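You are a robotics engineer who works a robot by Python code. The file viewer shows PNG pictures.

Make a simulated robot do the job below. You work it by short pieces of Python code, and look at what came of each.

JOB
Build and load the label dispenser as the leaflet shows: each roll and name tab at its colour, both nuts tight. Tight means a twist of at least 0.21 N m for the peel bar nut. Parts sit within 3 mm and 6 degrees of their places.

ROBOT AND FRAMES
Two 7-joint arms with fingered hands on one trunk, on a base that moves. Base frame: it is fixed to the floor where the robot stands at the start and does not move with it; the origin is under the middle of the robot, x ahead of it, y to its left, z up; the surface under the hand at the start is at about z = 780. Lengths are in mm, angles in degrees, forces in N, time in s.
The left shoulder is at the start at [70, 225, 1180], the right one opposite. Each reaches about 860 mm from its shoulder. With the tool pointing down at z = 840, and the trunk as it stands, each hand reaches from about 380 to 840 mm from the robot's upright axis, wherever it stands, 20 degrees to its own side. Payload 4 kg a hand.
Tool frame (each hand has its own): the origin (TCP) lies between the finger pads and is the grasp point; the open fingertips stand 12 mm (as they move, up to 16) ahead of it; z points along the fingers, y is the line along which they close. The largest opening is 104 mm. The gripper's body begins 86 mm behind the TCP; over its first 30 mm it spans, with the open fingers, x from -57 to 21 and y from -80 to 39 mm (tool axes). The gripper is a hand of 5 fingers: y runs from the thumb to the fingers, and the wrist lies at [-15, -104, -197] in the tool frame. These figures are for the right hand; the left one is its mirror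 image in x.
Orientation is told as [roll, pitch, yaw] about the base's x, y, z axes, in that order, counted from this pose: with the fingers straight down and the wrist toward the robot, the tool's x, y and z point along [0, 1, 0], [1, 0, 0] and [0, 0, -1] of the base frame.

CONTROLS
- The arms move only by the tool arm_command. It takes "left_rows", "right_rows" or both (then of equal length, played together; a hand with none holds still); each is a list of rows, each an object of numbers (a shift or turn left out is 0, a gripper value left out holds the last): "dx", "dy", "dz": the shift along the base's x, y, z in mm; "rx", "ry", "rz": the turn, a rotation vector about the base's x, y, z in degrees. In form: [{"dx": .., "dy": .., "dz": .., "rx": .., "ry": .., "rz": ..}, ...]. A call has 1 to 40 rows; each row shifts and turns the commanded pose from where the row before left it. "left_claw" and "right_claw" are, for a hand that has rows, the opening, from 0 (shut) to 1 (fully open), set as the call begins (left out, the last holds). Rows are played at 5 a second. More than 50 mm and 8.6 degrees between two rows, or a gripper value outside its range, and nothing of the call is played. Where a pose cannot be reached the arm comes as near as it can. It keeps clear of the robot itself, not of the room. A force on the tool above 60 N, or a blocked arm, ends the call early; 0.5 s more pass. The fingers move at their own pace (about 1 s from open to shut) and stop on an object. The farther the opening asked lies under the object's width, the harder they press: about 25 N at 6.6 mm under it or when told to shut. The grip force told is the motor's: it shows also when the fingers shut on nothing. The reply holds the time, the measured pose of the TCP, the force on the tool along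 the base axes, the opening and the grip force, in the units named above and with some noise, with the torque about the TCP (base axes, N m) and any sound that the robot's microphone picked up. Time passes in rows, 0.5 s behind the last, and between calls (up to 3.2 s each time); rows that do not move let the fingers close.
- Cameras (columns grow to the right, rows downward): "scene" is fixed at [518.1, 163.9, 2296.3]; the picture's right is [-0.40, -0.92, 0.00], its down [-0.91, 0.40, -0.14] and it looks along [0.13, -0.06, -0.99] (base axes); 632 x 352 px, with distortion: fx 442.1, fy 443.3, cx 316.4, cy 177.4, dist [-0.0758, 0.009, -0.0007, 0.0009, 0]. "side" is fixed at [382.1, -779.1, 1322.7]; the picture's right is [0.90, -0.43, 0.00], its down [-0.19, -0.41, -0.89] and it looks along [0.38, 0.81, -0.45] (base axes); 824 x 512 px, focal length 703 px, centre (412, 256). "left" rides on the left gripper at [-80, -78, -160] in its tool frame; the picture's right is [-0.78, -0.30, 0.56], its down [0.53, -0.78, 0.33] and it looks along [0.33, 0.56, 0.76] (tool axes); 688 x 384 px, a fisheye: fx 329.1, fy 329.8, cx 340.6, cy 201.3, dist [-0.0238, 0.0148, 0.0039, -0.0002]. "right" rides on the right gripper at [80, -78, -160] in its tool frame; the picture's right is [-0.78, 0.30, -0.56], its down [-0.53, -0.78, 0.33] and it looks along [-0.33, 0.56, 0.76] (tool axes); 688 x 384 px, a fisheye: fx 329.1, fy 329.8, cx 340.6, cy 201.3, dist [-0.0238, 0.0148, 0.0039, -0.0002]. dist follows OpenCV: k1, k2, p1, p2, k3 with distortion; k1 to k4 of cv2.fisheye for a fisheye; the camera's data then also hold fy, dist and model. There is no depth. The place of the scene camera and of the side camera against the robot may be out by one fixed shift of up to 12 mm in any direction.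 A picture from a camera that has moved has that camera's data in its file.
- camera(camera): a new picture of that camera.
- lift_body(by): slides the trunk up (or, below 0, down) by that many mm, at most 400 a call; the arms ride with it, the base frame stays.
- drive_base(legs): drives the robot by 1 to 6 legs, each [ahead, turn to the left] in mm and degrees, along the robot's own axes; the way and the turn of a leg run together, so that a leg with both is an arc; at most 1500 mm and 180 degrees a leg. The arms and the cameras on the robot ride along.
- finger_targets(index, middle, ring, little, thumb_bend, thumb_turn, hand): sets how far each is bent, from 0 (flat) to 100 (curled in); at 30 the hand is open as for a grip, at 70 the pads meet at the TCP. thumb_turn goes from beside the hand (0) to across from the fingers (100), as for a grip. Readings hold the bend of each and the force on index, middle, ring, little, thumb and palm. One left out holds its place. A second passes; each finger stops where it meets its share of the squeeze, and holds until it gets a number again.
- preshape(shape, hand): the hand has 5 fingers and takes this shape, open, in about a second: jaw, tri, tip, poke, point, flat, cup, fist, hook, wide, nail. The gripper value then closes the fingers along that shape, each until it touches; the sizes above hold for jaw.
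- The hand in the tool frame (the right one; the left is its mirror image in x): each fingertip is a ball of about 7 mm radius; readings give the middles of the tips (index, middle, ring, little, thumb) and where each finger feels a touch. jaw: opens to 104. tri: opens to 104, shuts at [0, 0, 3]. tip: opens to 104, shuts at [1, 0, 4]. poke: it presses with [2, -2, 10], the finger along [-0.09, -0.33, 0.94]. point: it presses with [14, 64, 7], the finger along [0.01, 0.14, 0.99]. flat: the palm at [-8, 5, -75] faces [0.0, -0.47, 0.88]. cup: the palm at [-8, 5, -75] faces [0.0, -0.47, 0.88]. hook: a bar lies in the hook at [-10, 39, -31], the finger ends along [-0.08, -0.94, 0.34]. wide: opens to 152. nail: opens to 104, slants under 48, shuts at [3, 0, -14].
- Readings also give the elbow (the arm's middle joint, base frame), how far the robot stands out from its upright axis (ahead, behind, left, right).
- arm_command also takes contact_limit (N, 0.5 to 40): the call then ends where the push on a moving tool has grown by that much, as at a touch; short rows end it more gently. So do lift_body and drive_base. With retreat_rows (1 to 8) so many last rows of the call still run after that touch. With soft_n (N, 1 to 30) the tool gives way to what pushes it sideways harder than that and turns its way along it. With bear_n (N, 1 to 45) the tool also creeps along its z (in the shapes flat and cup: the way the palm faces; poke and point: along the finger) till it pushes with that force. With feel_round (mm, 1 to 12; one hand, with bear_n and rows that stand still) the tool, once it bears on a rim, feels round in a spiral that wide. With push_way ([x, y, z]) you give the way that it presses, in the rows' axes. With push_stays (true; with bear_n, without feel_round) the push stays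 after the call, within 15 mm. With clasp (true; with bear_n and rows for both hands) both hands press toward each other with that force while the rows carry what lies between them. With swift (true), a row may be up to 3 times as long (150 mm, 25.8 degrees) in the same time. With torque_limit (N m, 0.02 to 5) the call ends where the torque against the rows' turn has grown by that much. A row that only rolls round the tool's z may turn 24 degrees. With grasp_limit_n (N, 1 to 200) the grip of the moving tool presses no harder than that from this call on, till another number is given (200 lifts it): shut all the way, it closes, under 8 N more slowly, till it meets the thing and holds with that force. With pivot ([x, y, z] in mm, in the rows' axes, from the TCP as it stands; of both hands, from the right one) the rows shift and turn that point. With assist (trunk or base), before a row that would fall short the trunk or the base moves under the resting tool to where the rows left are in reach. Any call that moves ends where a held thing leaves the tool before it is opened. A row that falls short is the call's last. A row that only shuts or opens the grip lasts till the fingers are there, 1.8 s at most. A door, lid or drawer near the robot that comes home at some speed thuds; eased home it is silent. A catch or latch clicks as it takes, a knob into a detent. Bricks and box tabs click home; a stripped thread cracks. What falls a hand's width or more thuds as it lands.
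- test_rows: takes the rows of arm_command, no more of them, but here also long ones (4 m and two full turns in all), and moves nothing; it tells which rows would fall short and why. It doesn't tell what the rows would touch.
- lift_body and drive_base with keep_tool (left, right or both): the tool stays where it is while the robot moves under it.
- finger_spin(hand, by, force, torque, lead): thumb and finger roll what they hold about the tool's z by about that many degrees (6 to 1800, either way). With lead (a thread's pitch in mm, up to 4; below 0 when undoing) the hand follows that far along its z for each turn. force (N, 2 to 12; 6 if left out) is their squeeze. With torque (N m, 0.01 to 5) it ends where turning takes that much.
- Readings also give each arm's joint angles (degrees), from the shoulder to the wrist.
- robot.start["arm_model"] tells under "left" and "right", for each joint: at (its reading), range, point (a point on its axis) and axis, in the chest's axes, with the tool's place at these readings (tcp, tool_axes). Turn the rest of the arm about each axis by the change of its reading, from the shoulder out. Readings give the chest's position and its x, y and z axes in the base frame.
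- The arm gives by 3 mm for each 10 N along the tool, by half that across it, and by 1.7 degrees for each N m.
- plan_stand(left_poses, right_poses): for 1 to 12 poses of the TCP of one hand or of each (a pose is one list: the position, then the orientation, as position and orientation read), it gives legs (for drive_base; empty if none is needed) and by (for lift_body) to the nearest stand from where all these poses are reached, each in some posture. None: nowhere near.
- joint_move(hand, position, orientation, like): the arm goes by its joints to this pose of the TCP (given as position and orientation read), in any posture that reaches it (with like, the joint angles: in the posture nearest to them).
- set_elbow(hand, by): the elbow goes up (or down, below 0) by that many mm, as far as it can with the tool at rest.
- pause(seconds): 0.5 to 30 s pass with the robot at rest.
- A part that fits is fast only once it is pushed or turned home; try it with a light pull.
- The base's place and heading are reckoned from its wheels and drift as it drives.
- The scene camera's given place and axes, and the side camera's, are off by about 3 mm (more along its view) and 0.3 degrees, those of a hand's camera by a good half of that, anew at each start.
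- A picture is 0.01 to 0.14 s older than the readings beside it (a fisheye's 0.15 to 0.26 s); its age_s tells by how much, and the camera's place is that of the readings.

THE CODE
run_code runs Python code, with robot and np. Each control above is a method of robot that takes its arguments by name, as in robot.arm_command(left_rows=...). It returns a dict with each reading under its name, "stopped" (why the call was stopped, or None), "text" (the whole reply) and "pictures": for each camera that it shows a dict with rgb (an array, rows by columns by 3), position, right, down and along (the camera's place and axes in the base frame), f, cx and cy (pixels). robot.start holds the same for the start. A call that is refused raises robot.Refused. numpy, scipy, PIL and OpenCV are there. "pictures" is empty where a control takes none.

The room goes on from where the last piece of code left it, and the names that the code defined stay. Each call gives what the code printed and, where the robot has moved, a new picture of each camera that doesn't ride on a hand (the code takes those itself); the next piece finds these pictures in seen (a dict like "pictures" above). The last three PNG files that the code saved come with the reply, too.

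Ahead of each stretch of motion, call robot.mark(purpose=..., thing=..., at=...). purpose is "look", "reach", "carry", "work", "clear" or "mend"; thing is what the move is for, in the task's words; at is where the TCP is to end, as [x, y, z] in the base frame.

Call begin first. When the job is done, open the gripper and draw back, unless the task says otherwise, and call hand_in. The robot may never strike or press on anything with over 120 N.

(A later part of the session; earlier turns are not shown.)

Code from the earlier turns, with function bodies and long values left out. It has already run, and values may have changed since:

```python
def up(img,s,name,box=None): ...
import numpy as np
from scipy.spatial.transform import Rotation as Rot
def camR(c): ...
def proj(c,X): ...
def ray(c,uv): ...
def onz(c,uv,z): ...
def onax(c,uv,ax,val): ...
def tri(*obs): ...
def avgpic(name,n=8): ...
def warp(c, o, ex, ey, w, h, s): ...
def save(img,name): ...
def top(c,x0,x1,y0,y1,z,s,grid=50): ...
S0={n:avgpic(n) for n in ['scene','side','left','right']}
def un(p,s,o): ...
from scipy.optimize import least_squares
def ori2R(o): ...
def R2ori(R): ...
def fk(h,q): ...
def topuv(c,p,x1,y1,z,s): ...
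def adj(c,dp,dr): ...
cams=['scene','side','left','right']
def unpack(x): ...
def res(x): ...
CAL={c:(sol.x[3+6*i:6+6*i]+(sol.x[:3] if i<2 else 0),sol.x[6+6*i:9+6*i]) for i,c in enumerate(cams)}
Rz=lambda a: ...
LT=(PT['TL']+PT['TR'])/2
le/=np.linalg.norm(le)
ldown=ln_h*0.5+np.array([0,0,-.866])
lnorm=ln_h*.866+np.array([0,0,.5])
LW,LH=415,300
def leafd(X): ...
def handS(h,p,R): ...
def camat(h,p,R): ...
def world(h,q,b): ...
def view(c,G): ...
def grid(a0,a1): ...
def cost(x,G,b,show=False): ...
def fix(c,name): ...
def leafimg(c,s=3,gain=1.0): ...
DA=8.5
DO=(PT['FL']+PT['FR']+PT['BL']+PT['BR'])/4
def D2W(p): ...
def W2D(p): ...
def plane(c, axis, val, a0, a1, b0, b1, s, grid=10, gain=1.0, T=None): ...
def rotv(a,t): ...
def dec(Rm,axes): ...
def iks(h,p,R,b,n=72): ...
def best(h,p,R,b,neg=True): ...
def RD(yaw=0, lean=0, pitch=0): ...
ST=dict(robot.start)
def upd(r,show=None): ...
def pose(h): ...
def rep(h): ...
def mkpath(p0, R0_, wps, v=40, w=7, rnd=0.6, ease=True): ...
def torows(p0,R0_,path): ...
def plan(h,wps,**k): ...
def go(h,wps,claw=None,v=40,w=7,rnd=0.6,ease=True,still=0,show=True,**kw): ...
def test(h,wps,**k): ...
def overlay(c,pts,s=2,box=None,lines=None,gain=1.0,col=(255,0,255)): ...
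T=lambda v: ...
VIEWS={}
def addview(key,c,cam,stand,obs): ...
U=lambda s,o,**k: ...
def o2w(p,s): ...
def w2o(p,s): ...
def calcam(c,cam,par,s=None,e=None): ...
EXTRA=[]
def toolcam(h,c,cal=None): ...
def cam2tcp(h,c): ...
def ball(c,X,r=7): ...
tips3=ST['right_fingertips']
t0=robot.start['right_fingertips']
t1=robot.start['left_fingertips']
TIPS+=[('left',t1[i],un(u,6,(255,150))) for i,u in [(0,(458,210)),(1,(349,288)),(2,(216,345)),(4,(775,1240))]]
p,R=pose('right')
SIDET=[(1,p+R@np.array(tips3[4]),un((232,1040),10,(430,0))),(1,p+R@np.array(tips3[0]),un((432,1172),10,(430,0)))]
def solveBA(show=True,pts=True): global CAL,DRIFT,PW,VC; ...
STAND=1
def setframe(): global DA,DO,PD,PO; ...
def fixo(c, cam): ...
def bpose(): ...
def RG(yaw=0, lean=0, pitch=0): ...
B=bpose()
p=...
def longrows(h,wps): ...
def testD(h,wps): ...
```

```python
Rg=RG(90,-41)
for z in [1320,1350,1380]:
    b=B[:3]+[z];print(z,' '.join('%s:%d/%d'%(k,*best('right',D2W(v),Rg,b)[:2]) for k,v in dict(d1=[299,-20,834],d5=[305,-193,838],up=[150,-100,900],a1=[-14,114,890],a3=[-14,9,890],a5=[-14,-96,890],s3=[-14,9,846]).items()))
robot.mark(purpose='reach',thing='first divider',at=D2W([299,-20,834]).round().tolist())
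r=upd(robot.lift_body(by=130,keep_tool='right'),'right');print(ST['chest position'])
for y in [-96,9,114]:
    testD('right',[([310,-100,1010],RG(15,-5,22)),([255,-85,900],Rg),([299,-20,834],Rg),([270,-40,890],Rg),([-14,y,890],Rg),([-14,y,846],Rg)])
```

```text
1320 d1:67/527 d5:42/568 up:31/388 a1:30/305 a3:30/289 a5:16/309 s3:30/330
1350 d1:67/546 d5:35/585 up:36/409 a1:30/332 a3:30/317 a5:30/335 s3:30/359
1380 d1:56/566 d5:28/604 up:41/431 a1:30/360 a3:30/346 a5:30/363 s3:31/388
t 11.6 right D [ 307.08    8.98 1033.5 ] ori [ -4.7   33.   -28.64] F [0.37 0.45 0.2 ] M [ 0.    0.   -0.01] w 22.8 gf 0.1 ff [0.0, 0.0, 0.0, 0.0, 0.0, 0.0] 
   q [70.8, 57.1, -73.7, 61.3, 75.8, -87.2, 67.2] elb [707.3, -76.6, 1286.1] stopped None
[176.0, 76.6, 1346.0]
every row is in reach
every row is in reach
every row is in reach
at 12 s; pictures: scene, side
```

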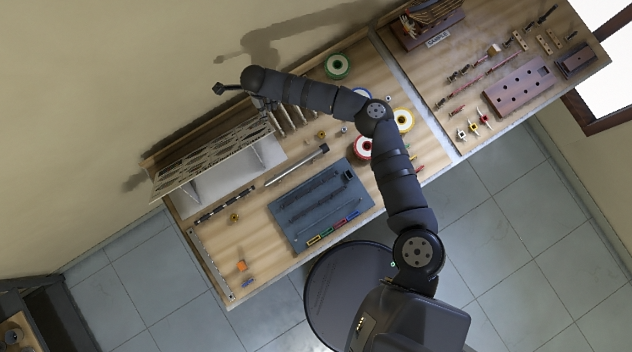

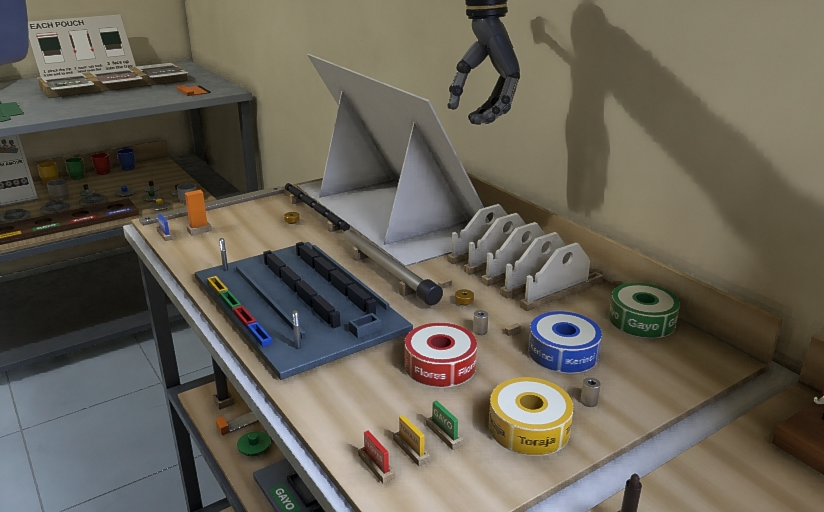

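```python
def setleaf():
    global LT,le,ldown,lnorm,LW,LH
    LT=(PO['TL']+PO['TR'])/2; le=(PO['TL']-PO['TR']);le[2]=0;LW=np.linalg.norm(le);le/=LW;LH=306
    n=np.array([le[1],-le[0],0]); ldown=n*0.5+np.array([0,0,-.866]); lnorm=n*.866+np.array([0,0,.5])
setleaf()
HS=np.array([[-15,-104,-197,52],[80,-78,-160,26],[35,-85,-165,15],[-15,-70,-150,40],[-15,-35,-112,34],[-35,0,-92,23],[0,0,-92,23],[10,28,-78,14],[-46,28,-75,12],[9,46,-32,9],[-10,49,-32,9],[-28,47,-32,9],[-46,42,-42,9],[-44,37,-22,8],[-27,35,-5,8],[6,19,3,7],[-27,19,0,7],[-42,21,-12,7],[0,-35,-65,15],[0,-28,-18,10],[0,-19,2,8]],float)
def clear(h,wps,**k):
    p,R=pose(h);out=[]
    for q,Q in mkpath(p,R,wps,**k):
        S,r=handS(h,q,Q);out.append([(leafd(S)-r).min(),(452-W2D(S)[:,0]-r).min(),(S[:,2]-r).min()])
    out=np.array(out);print('rows',len(out),'min leaflet,wall clearance, lowest z',out.min(0),out.argmin(0))
def DW(wps): return [(D2W(w[0]),*w[1:]) for w in wps]
def goD(h,wps,**k): return go(h,DW(wps),**k)
wp=[([305,-85,1010],RG(-5,-8,24)),([245,-85,915],Rg),([262,-20.3,880],Rg)]
clear('right',DW(wp),w=8)
r=goD('right',wp,claw=0.2,w=8)
LOG=[]
def snap(h,n=3):
    c=avgpic(h,n);p,R=pose(h);LOG.append((h,(c['position']-p)@R));return c
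c4=snap('right');print(LOG[-1])
save(overlay(fixo(c4,'right'),PO,2,gain=1.3),'a.png')
```

```text
rows 20 min leaflet,wall clearance, lowest z [ 20.96  66.14 866.8 ] [18  0 19]
t 16.2 right D [261.76 -18.89 881.2 ] ori [-41.4    0.1   89.96] F [ 1.24 -0.5   0.7 ] M [-0.06 -0.03 -0.02] w 21.1 gf 0.0 ff [0.0, 0.0, 0.0, 0.0, 0.0, 0.1] 
   q [33.1, 74.1, -78.9, 88.5, -59.6, -9.6, 82.5] elb [656.8, -198.1, 1259.6] stopped None
('right', array([  81.36,  -77.87, -161.4 ]))
at 16 s; pictures: scene, side, a.png
```

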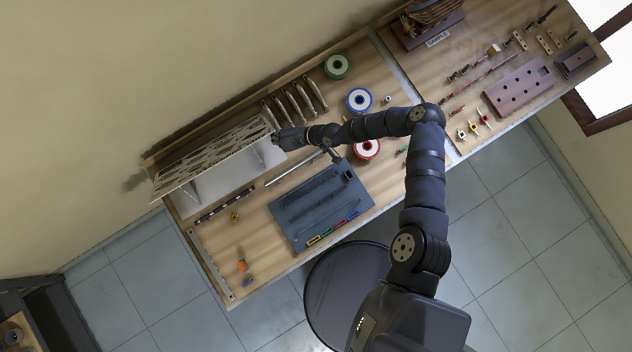

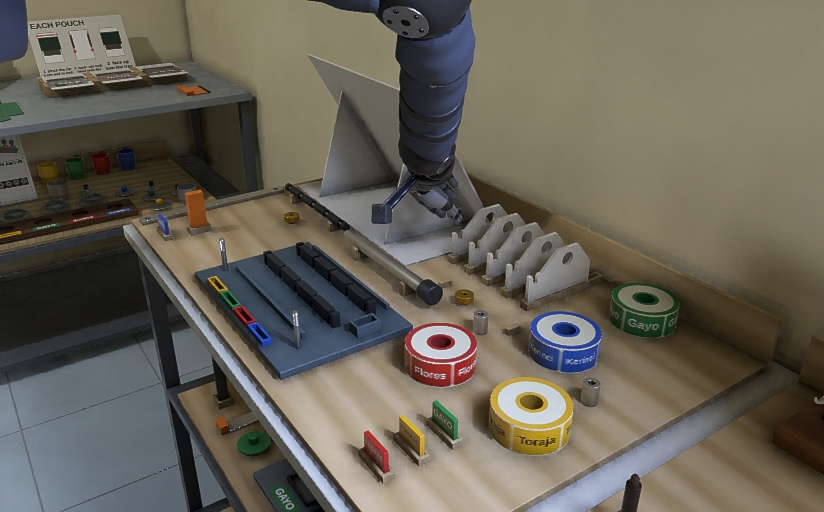

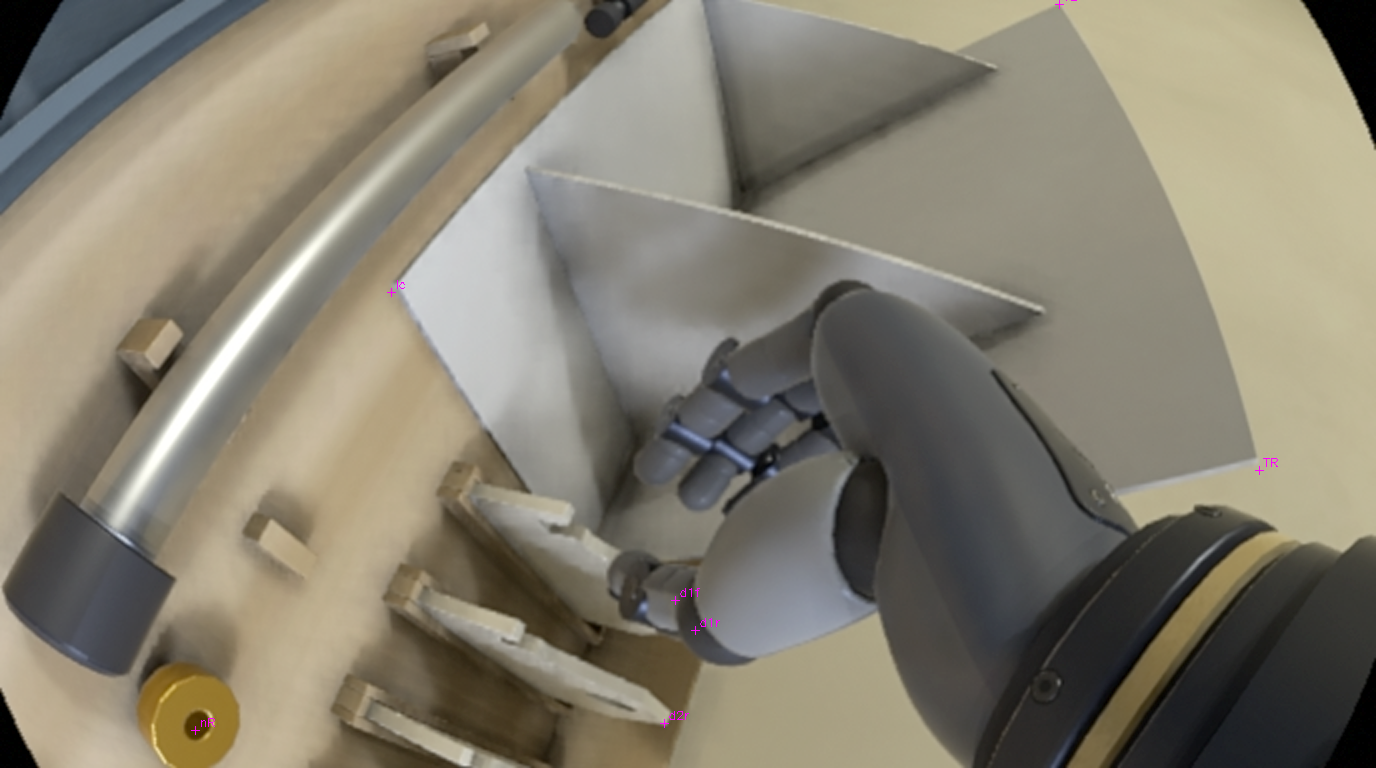

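```python
up(c4['rgb'],6,'a.png',(150,210,380,384))
print(W2D(cam2tcp('right',c4)[0]))
```

```text
[259.77 -18.8  881.2 ]
at 16 s; pictures: a.png
```

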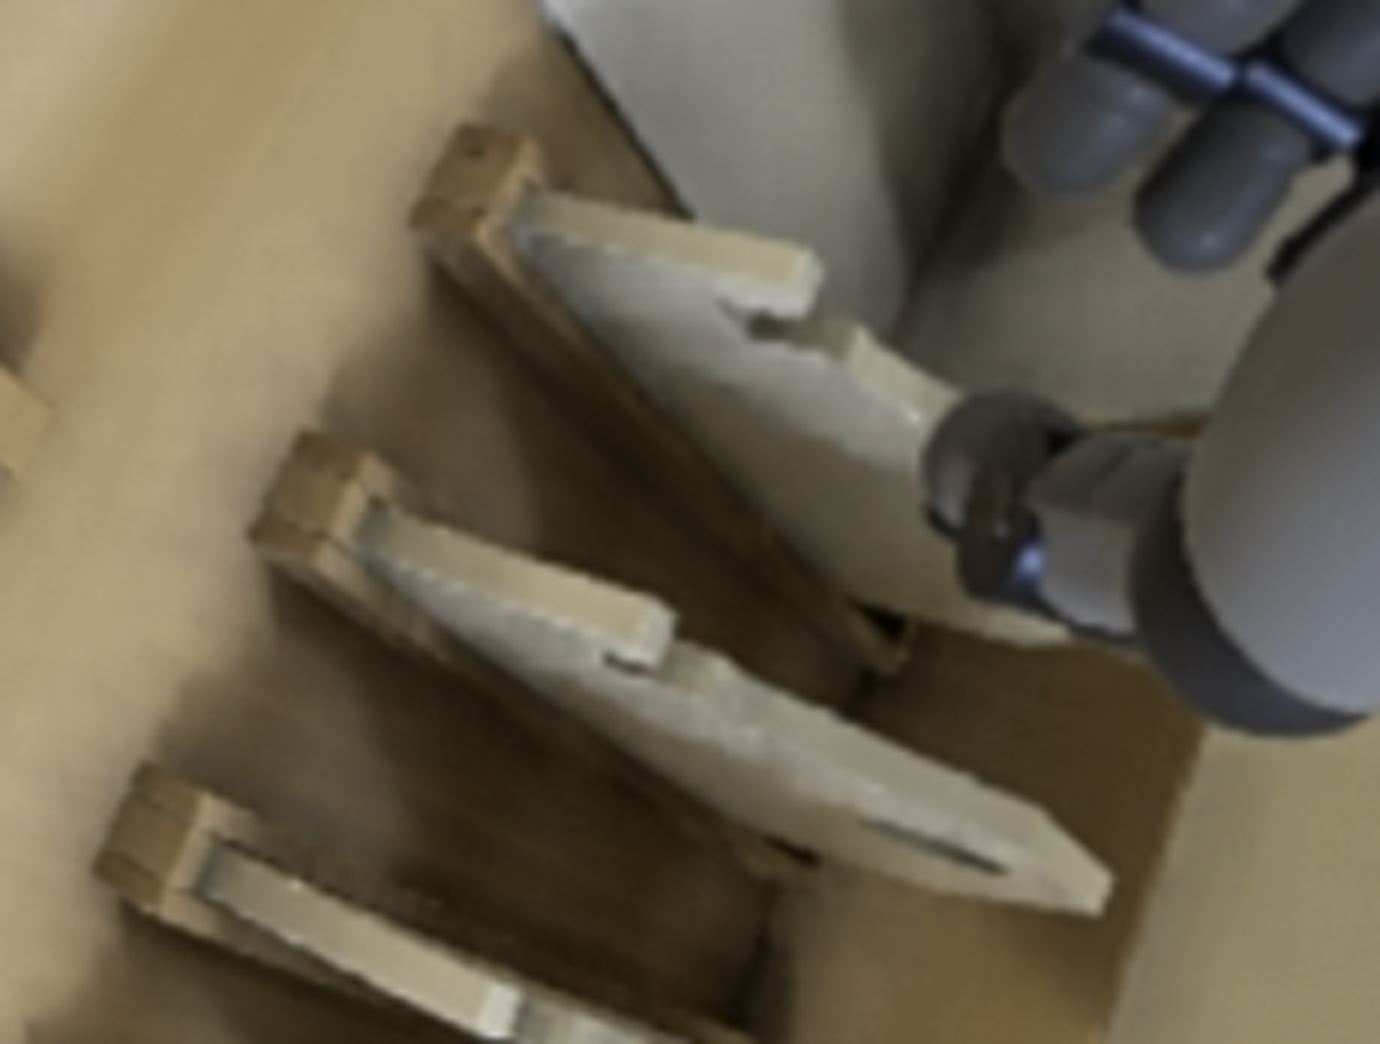

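```python
addview('c4',c4,'right',1,{**U(6,(150,210),d1p=(803,280),d2p=(656,630),d3p=(502,1012),d2r=(1105,893),d2f=(1025,830)),**U(2,(0,0),lc=(397,286),TR=(1256,458),TL=(1060,6),nR=(198,725))})
solveBA()
# divider outline (x from front edge, z from bottom)
DV=np.array([(0,0),(0,51.5),(5,51.5),(7,49),(7,39),(17,39),(17,49),(19,51.5),(25,51.5),(54,80),(93,80),(124,45),(124,0),(0,0)],float);HX,HZ=73.5,61
def divl(p,R=np.eye(3),t=3):
    # p: front bottom middle, in D; R in D
    L=[];a=np.linspace(0,2*np.pi,17)
    for s in(-t,t):
        L.append(D2W(np.c_[DV[:,0],np.full(len(DV),s),DV[:,1]]@R.T+p));L.append(D2W(np.c_[HX+9.5*np.cos(a),np.full(17,s),HZ+9.5*np.sin(a)]@R.T+p))
    return L
L=sum([divl([271,-20.3-43*i,791]) for i in range(5)],[])
save(overlay(fixo(c4,'right'),None,6,(150,210,380,384),L),'a.png')
save(overlay(fixo(S0['side'],'side'),None,8,(440,195,615,320),L),'b.png')
```

```text
{'scene': array([-11.67,  -2.97,   8.7 ,  -0.2 ,   0.09,  -0.15]), 'side': array([-10.32,  -1.83,  -3.9 ,   0.03,  -0.16,  -0.15]), 'left': array([ 0.8 , -0.4 ,  1.59, -0.01, -0.16, -0.05]), 'right': array([ 2.3 ,  1.43, -0.51,  0.07,  0.13, -0.02])} 
 [[ 0.    0.    0.    0.01]
 [ 2.04 -3.92 -0.21 -0.26]]
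scene0 rms 0.36 {}
side0 rms 0.38 {}
left0 rms 0.56 {'stR': 1.2, 'stL': 1.3}
right0 rms 0.30 {}
c3 rms 0.30 {}
c1 rms 0.52 {'d1r': 1.1}
c1l rms 0.20 {}
c2 rms 0.34 {}
c4 rms 0.24 {}
sidetips [[0.3, -0.2], [-0.7, -0.6]]
DA,DO 8.787663778435274 [603.5   97.97   0.  ]
{'BL': [97.1, 157.4, 804.1], 'BR': [97.5, -157.7, 803.5], 'FL': [-97.1, 156.8, 803.1], 'FR': [-97.5, -156.6, 801.6], 'TL': [250.1, 428.7, 1056.6], 'TR': [238.4, 9.9, 1056.3], 'blue': [235.9, -304.8, 827.3], 'd1f': [325.3, -19.7, 871.4], 'd1p': [274.3, -18.0, 842.4], 'd1r': [363.1, -19.4, 871.6], 'd2f': [322.8, -63.2, 871.5], 'd2p': [273.7, -62.1, 842.9], 'd2r': [363.5, -62.6, 871.5], 'd3p': [273.1, -106.6, 843.5], 'green': [384.1, -311.1, 827.7], 'k1': [-17.5, 336.1, 865.9], 'k2': [-45.6, 337.0, 866.1], 'lc': [198.9, 11.5, 793.1], 'nL': [122.2, 273.9, 807.1], 'nR': [206.9, -131.9, 806.1], 'pb1': [-95.9, 420.7, 798.9], 'pb2': [159.0, 426.3, 800.2], 'red': [85.1, -238.8, 826.9], 'rk5': [422.9, -202.6, 803.2], 's1': [177.5, -204.8, 818.4], 's2': [188.6, -395.7, 818.2], 'stL': [-56.2, 135.7, 857.7], 'stR': [-55.8, -119.0, 857.8], 'yel': [98.4, -390.3, 825.5]}
at 16 s; pictures: a.png, b.png
```

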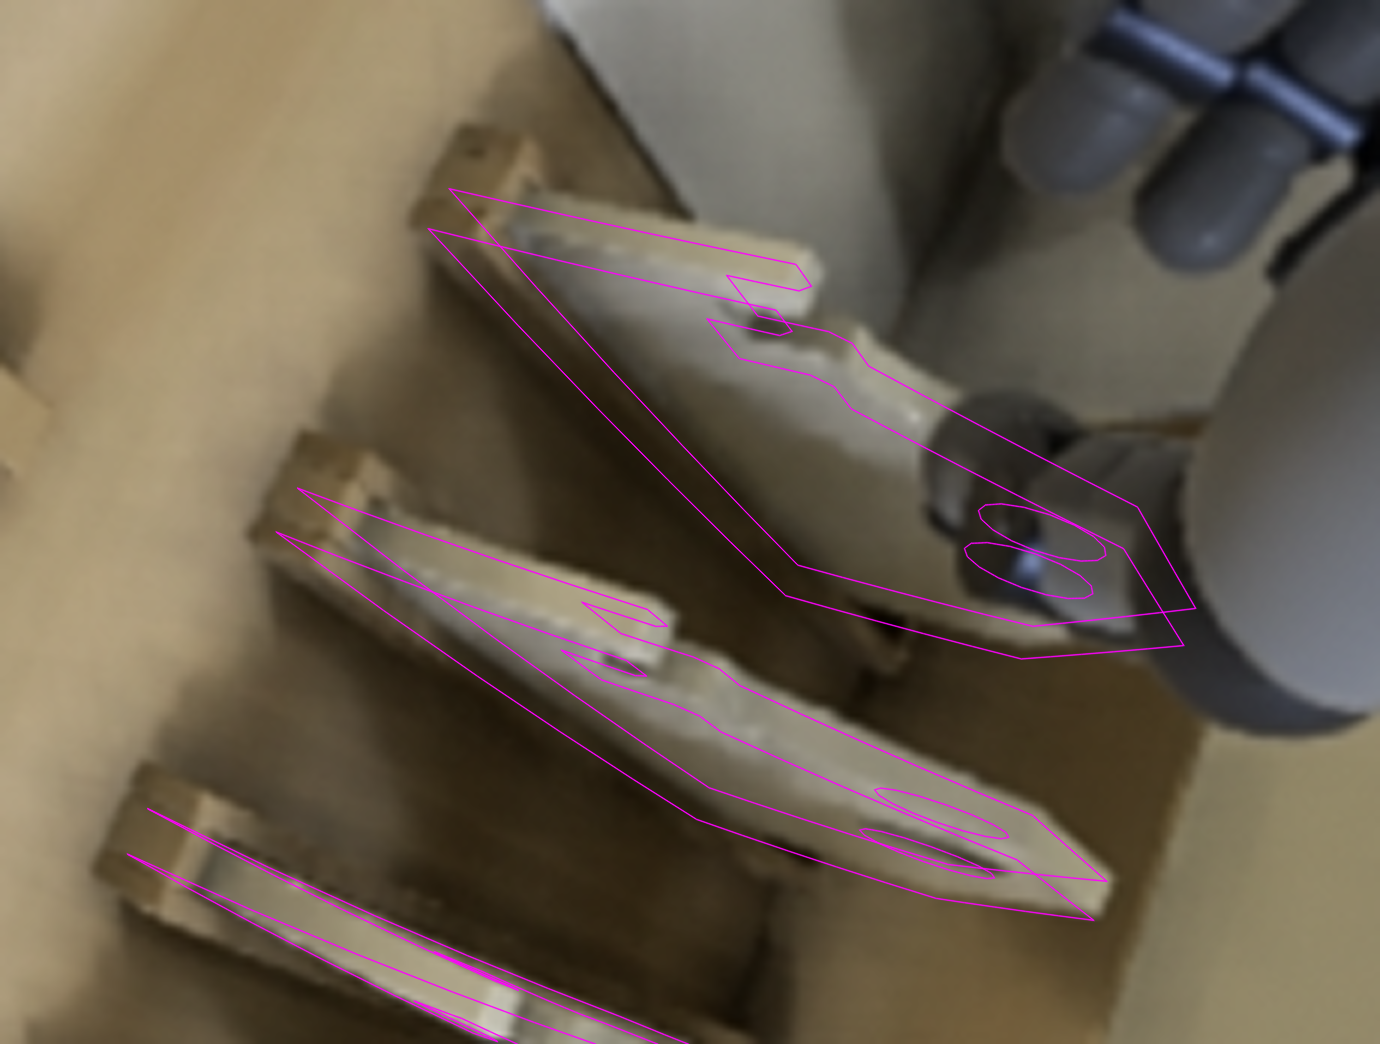

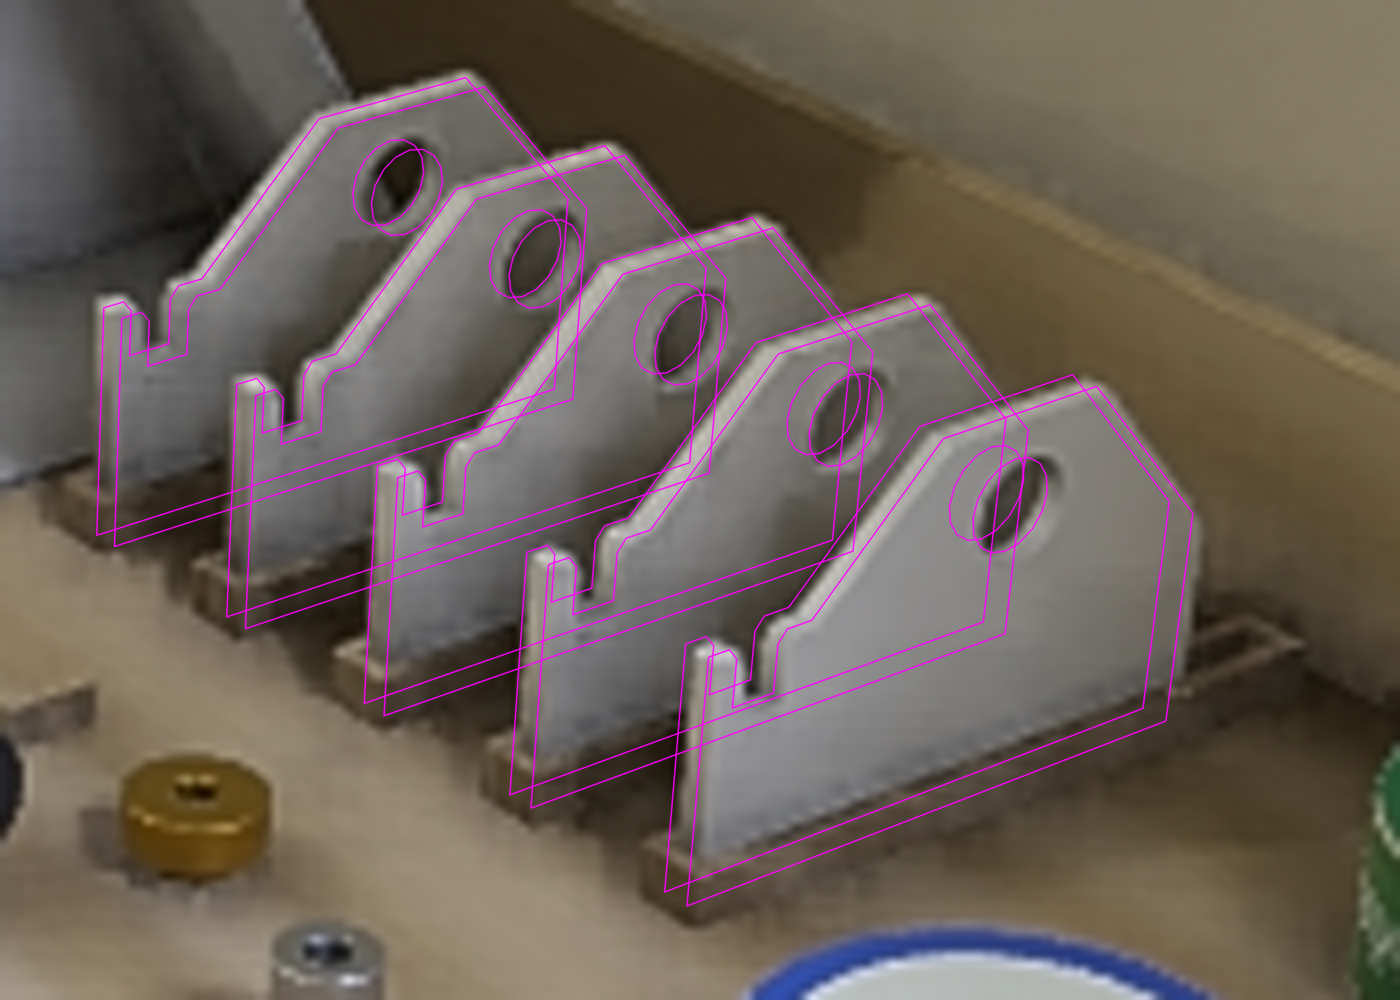

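```python
def refine(h,c=None):
    # mean of the reading and of the pose given with the hand camera's picture
    c=c or robot.camera(camera=h)['pictures'][h];p,R=pose(h);p2,R2=cam2tcp(h,c)
    ST[h+'_position']=((p+p2)/2).tolist();ST[h+'_orientation']=R2ori(Rot.from_matrix([R,R2]).mean().as_matrix()).tolist()
refine('right',c4)
Rg=RG(89.6,-41)
r=goD('right',[([299,-18.7,834],Rg)],v=12,contact_limit=5)
c5=snap('right');print(LOG[-1])
save(overlay(fixo(c5,'right'),None,2,None,divl([271.5,-18.5,791]),gain=1.3),'a.png')
s5=avgpic('side',4);up(s5['rgb'],8,'b.png',(400,160,560,290))
```

```text
t 19.0 right D [299.71 -19.69 836.6 ] ori [-40.9    0.2   89.71] F [0.63 0.81 0.3 ] M [ 0.01 -0.   -0.01] w 21.1 gf 0.1 ff [0.0, 0.0, 0.1, 0.1, 0.1, 0.1] 
   q [36.6, 64.7, -83.1, 70.8, -110.5, -9.5, 134.5] elb [662.9, -157.7, 1223.2] stopped None
('right', array([  82.02,  -77.2 , -160.39]))
at 19 s; pictures: scene, side, a.png, b.png
```

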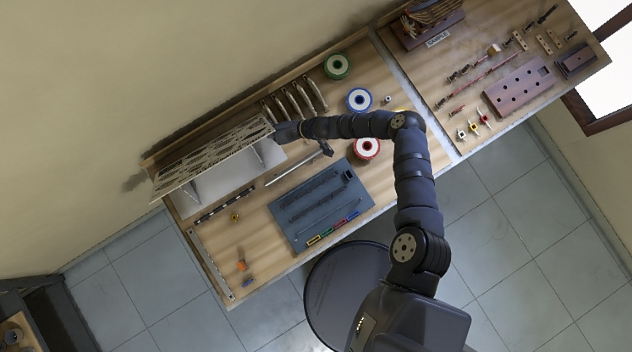

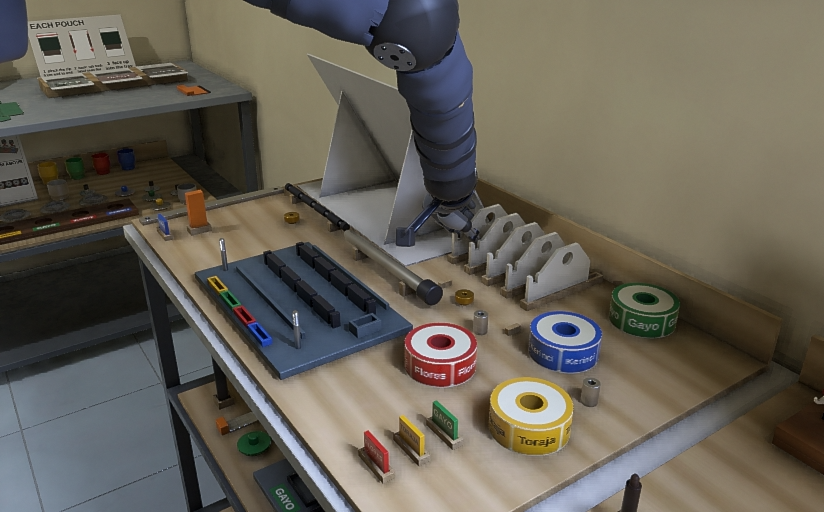

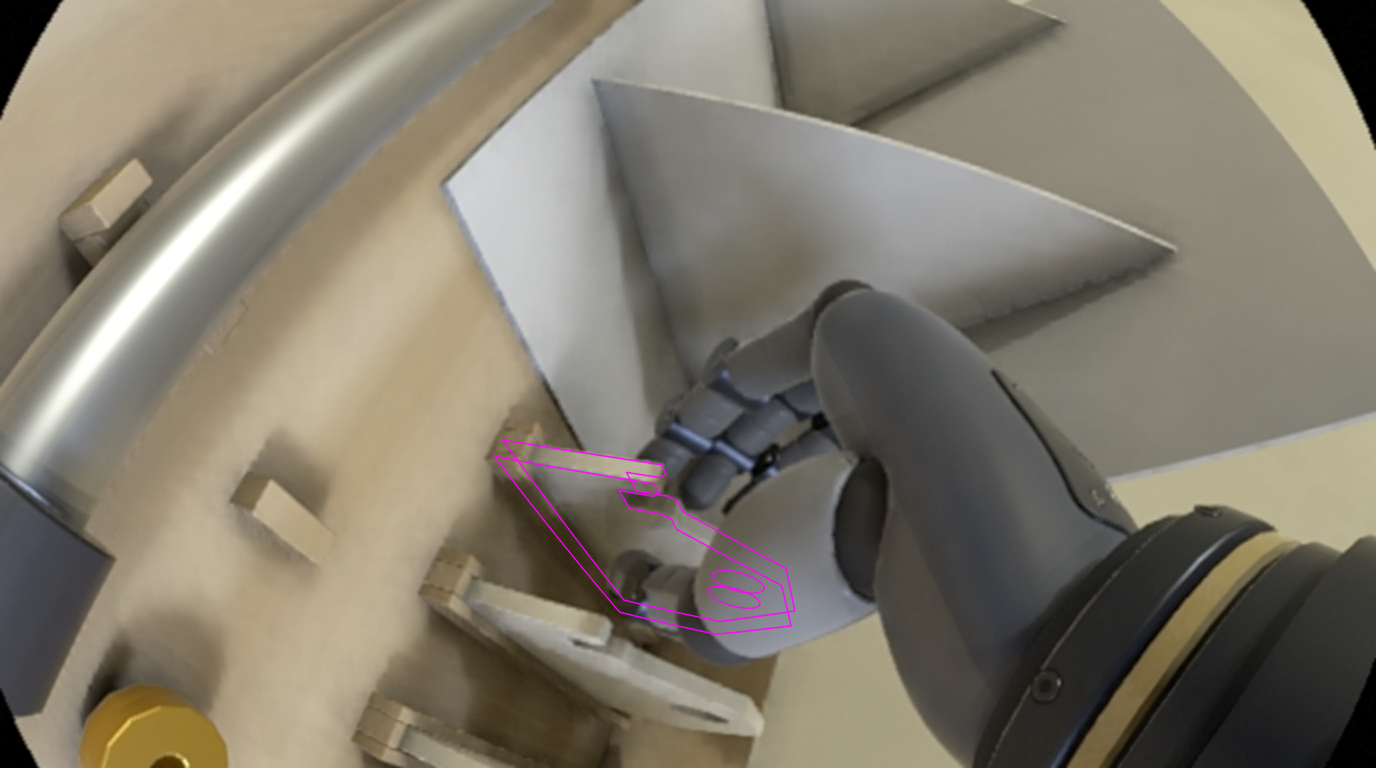

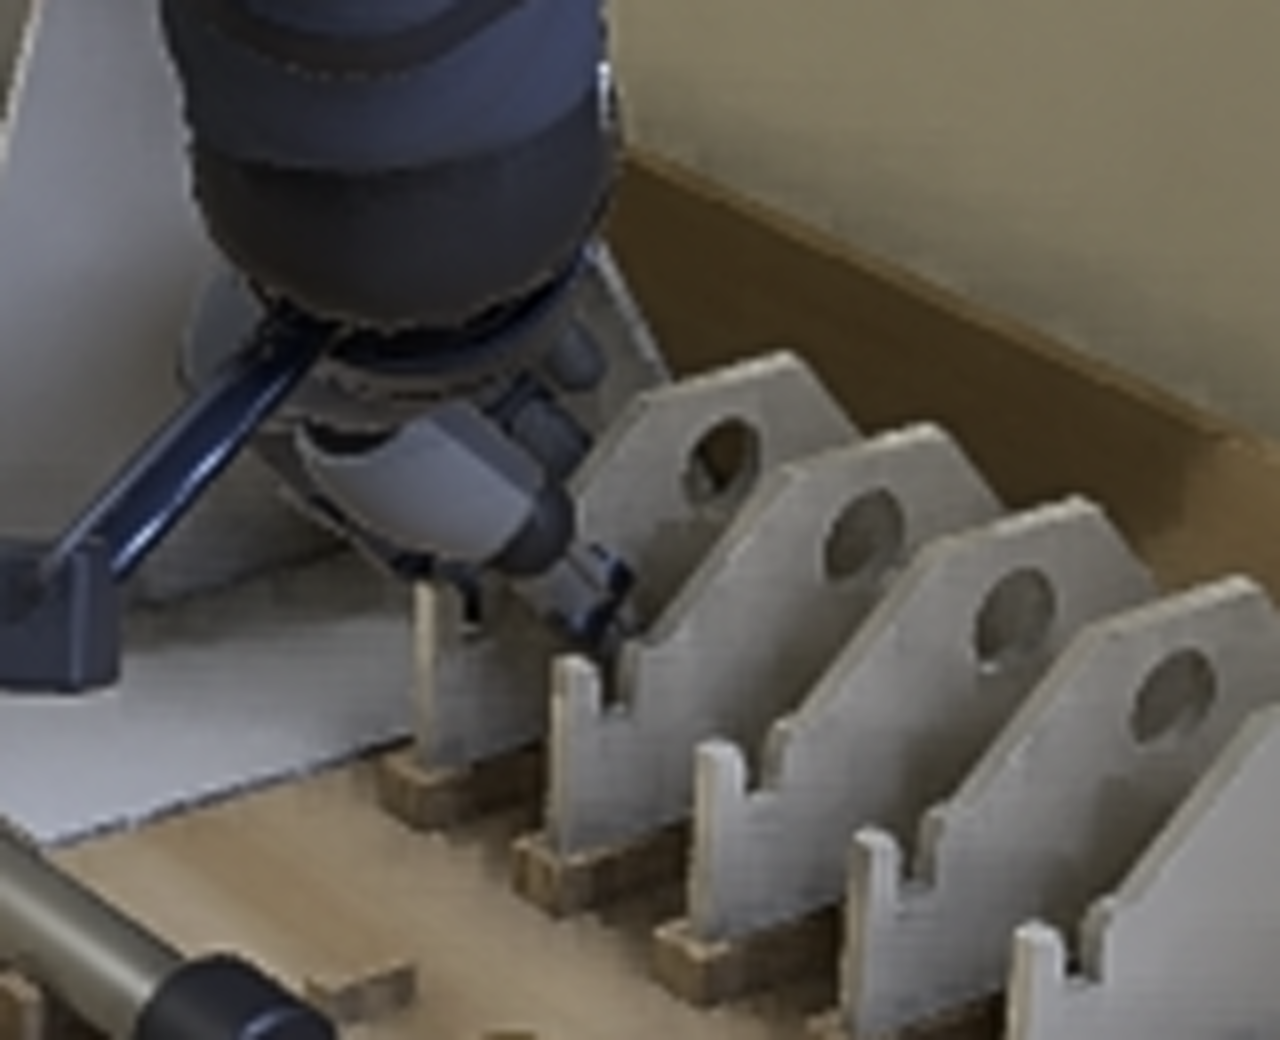

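```python
def grip(h,val,n=1,**kw):
    r=upd(robot.arm_command(**{h+'_rows':[{}]*n,h+'_claw':val},**kw),h);print('  tips',ST[h+'_fingertips']);return r
print(W2D(cam2tcp('right',c5)[0]))
r=grip('right',0.0);print(r['text'])
c6=snap('right');print(LOG[-1],W2D(cam2tcp('right',c6)[0]))
save(overlay(fixo(c6,'right'),None,5,(220,170,440,350),divl([271.5,-18.5,791]),gain=1.3),'a.png')
```

```text
[297.94 -18.62 835.89]
t 20.3 right D [299.6  -19.77 836.4 ] ori [-40.7    0.1   89.71] F [ 0.41  0.04 -0.1 ] M [ 0.01 -0.01  0.03] w 0.0 gf 24.4 ff [6.9, 1.0, 1.6, 0.8, 10.8, 0.0] 
   q [36.7, 64.7, -83.2, 70.7, -110.6, -9.4, 134.6] elb [663.3, -156.7, 1218.5] stopped None
  tips [[6.3, 6.1, 5.5], [-11.8, 7.0, 2.0], [-27.9, 4.9, -0.6], [-43.5, 3.0, -13.0], [-0.1, -9.8, 4.1]]
time_s: 20.3
left_position: [325.2, 662.4, 1259.0]
left_orientation: [-0.1, 0.1, 46.6]
left_ft_force: [1.1, 0.3, 0.6]
left_mean force: [-0.31, 0.09, -0.24]
left_moment: [0.01, 0.02, 0.0]
left_grip_width: 103.7
left_grip_force: 0.2
left_shape: jaw
left_bend: [30.0, 30.0, 30.0, 30.0, 30.0, 97.0]
left_finger forces: [0.0, 0.0, 0.0, 0.1, 0.0, 0.1]
left_fingertips: [[-6.5, 57.9, 3.5], [10.8, 59.2, 4.8], [27.9, 60.2, -0.2], [43.2, 57.3, -18.6], [-0.5, -59.4, 2.6]]
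left_joint angles: [52.0, 39.4, -12.8, 114.8, 46.2, -114.8, 27.7]
left_elbow: [60.4, 579.2, 1206.6]
right_position: [902.6, 124.2, 836.4]
right_orientation: [-40.7, 0.1, 98.5]
right_ft_force: [0.4, 0.1, -0.1]
right_mean force: [0.12, 0.1, 0.17]
right_moment: [0.01, -0.01, 0.03]
right_grip_width: 0.0
right_grip_force: 24.4
right_shape: jaw
right_bend: [67.0, 70.0, 70.0, 71.0, 70.0, 100.0]
right_finger forces: [6.9, 1.0, 1.6, 0.8, 10.8, 0.0]
right_fingertips: [[6.3, 6.1, 5.5], [-11.8, 7.0, 2.0], [-27.9, 4.9, -0.6], [-43.5, 3.0, -13.0], [-0.1, -9.8, 4.1]]
right_touch: [[7.1, 1.8, 4.8], [-11.3, 0.4, 3.4], [-27.4, -0.1, 1.6], [-41.3, -2.0, -10.7], [-0.1, -4.8, 2.5]]
right_joint angles: [36.7, 64.7, -83.2, 70.7, -110.6, -9.4, 134.6]
right_elbow: [663.3, -156.7, 1218.5]
right joints allow a turn about the tool's z of: [360.0, -30.0]
trunk travel left (down, up): [-844.0, 96.0]
robot x, y, heading: [171.6, 77.8, 47.0]
stands out: [604.0, 270.0, 509.0, 579.0]
chest position: [175.4, 74.6, 1349.3]
chest axes: [[0.6876, 0.7261, -0.0001], [-0.7261, 0.6876, 0.0001], [0.0001, 0.0, 1.0]]
('right', array([  82.27,  -76.99, -160.28])) [297.87 -18.63 835.71]
at 20 s; pictures: scene, side, a.png
```

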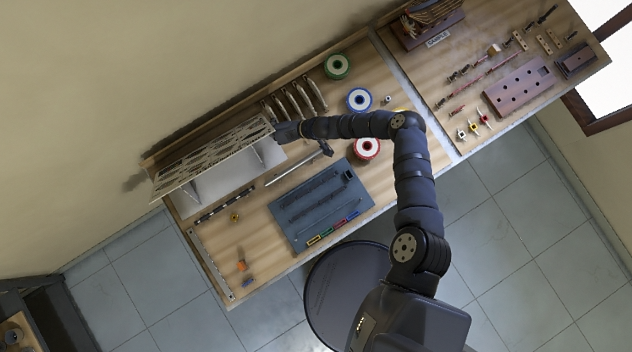

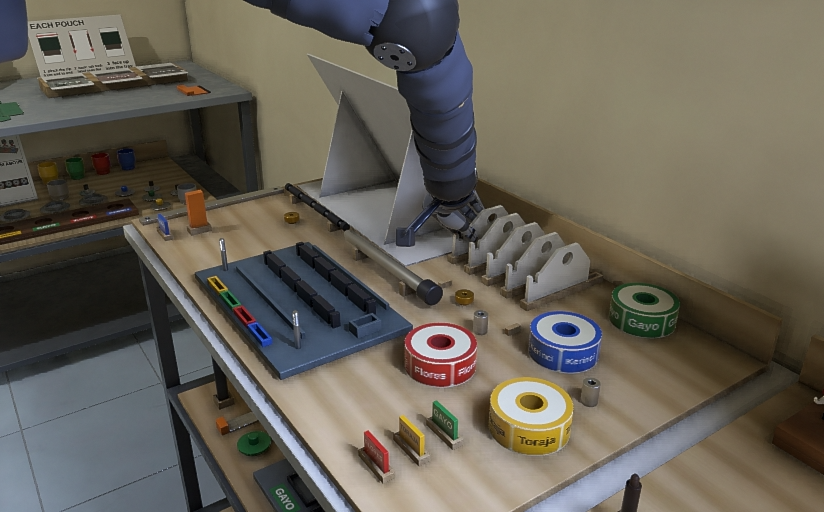

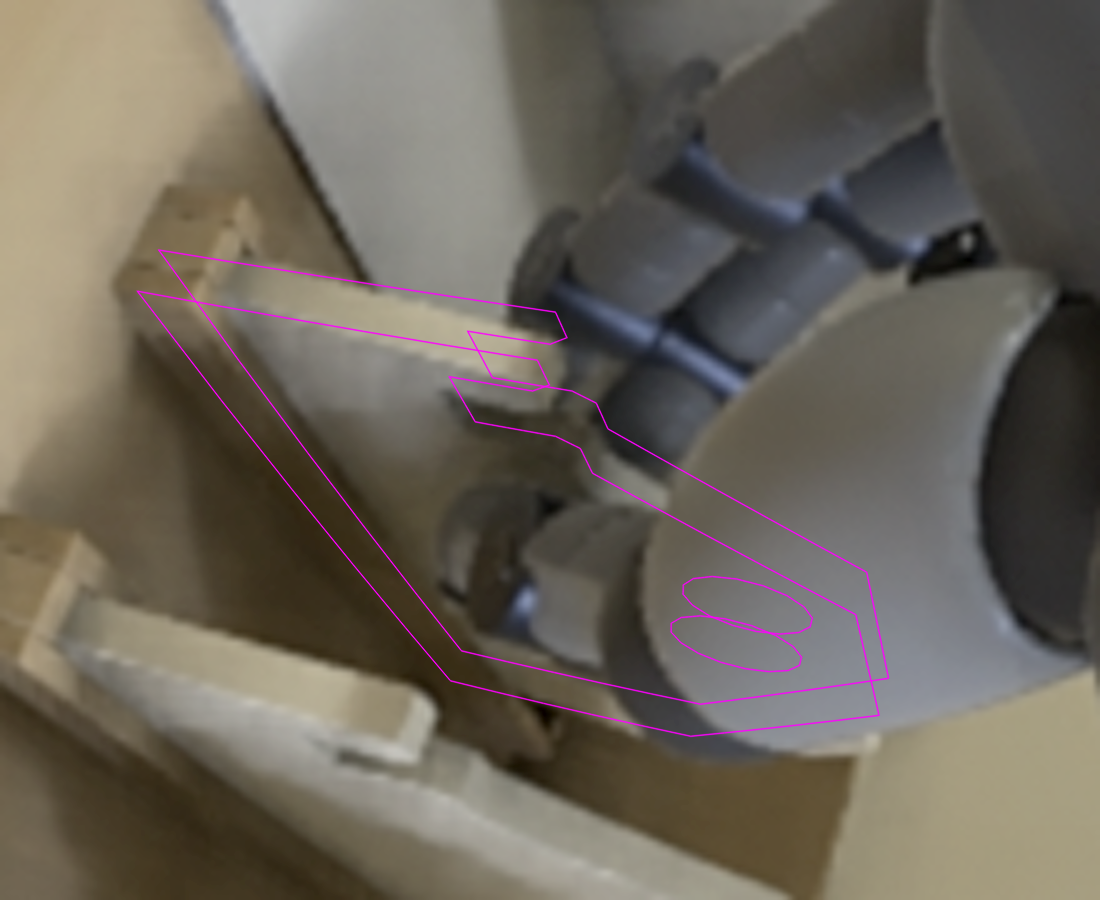

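```python
refine('right',c6);p0=W2D(pose('right')[0]);print(p0)
wp=[(p0+[0,0,16],Rg,12),([268,-22,886],Rg,30),([120,10,895],Rg),([-12,114,884],Rg)]
test('right',DW(wp))
robot.mark(purpose='carry',thing='first divider',at=D2W([-12,114,848]).round().tolist())
r=goD('right',wp,rnd=0.4)
print(ST['right_fingertips'],ST.get('right_touch'))
c7=snap('right');s7=avgpic('side',4);print(LOG[-1],W2D(cam2tcp('right',c7)[0]))
up(c7['rgb'],2,'a.png');up(s7['rgb'],6,'b.png',(180,140,420,350))
```

```text
[298.74 -19.2  836.05]
every row is in reach
right fingertips at the last pose, as now bent (base frame): [[573.0, 214.0, 876.0], [584.0, 216.0, 889.0], [595.0, 216.0, 902.0], [599.0, 214.0, 921.0], [579.0, 198.0, 881.0]]
t 23.6 right D [-12.5  112.26 883.8 ] ori [-41.     0.    89.21] F [ 0.03  0.2  -1.1 ] M [-0.02  0.02  0.01] w 0.0 gf 24.9 ff [17.1, 4.8, 2.8, 0.2, 24.8, 0.1] 
   q [31.7, 55.3, -97.9, 123.5, -31.0, -64.4, 43.6] elb [649.9, -132.6, 1174.5] stopped None
[[6.1, 7.7, 4.5], [-11.2, 5.8, 3.7], [-26.3, 2.7, -1.0], [-41.2, 0.5, -13.5], [1.6, -8.4, 3.0]] [[6.9, 3.9, 4.8], [-9.7, 1.3, 3.3], [-26.3, -1.2, 0.1], [-42.0, -4.1, -10.5], [0.0, -3.4, 3.5]]
('right', array([  82.4 ,  -77.43, -159.61])) [-14.19 113.28 882.03]
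at 24 s; pictures: scene, side, a.png, b.png
```

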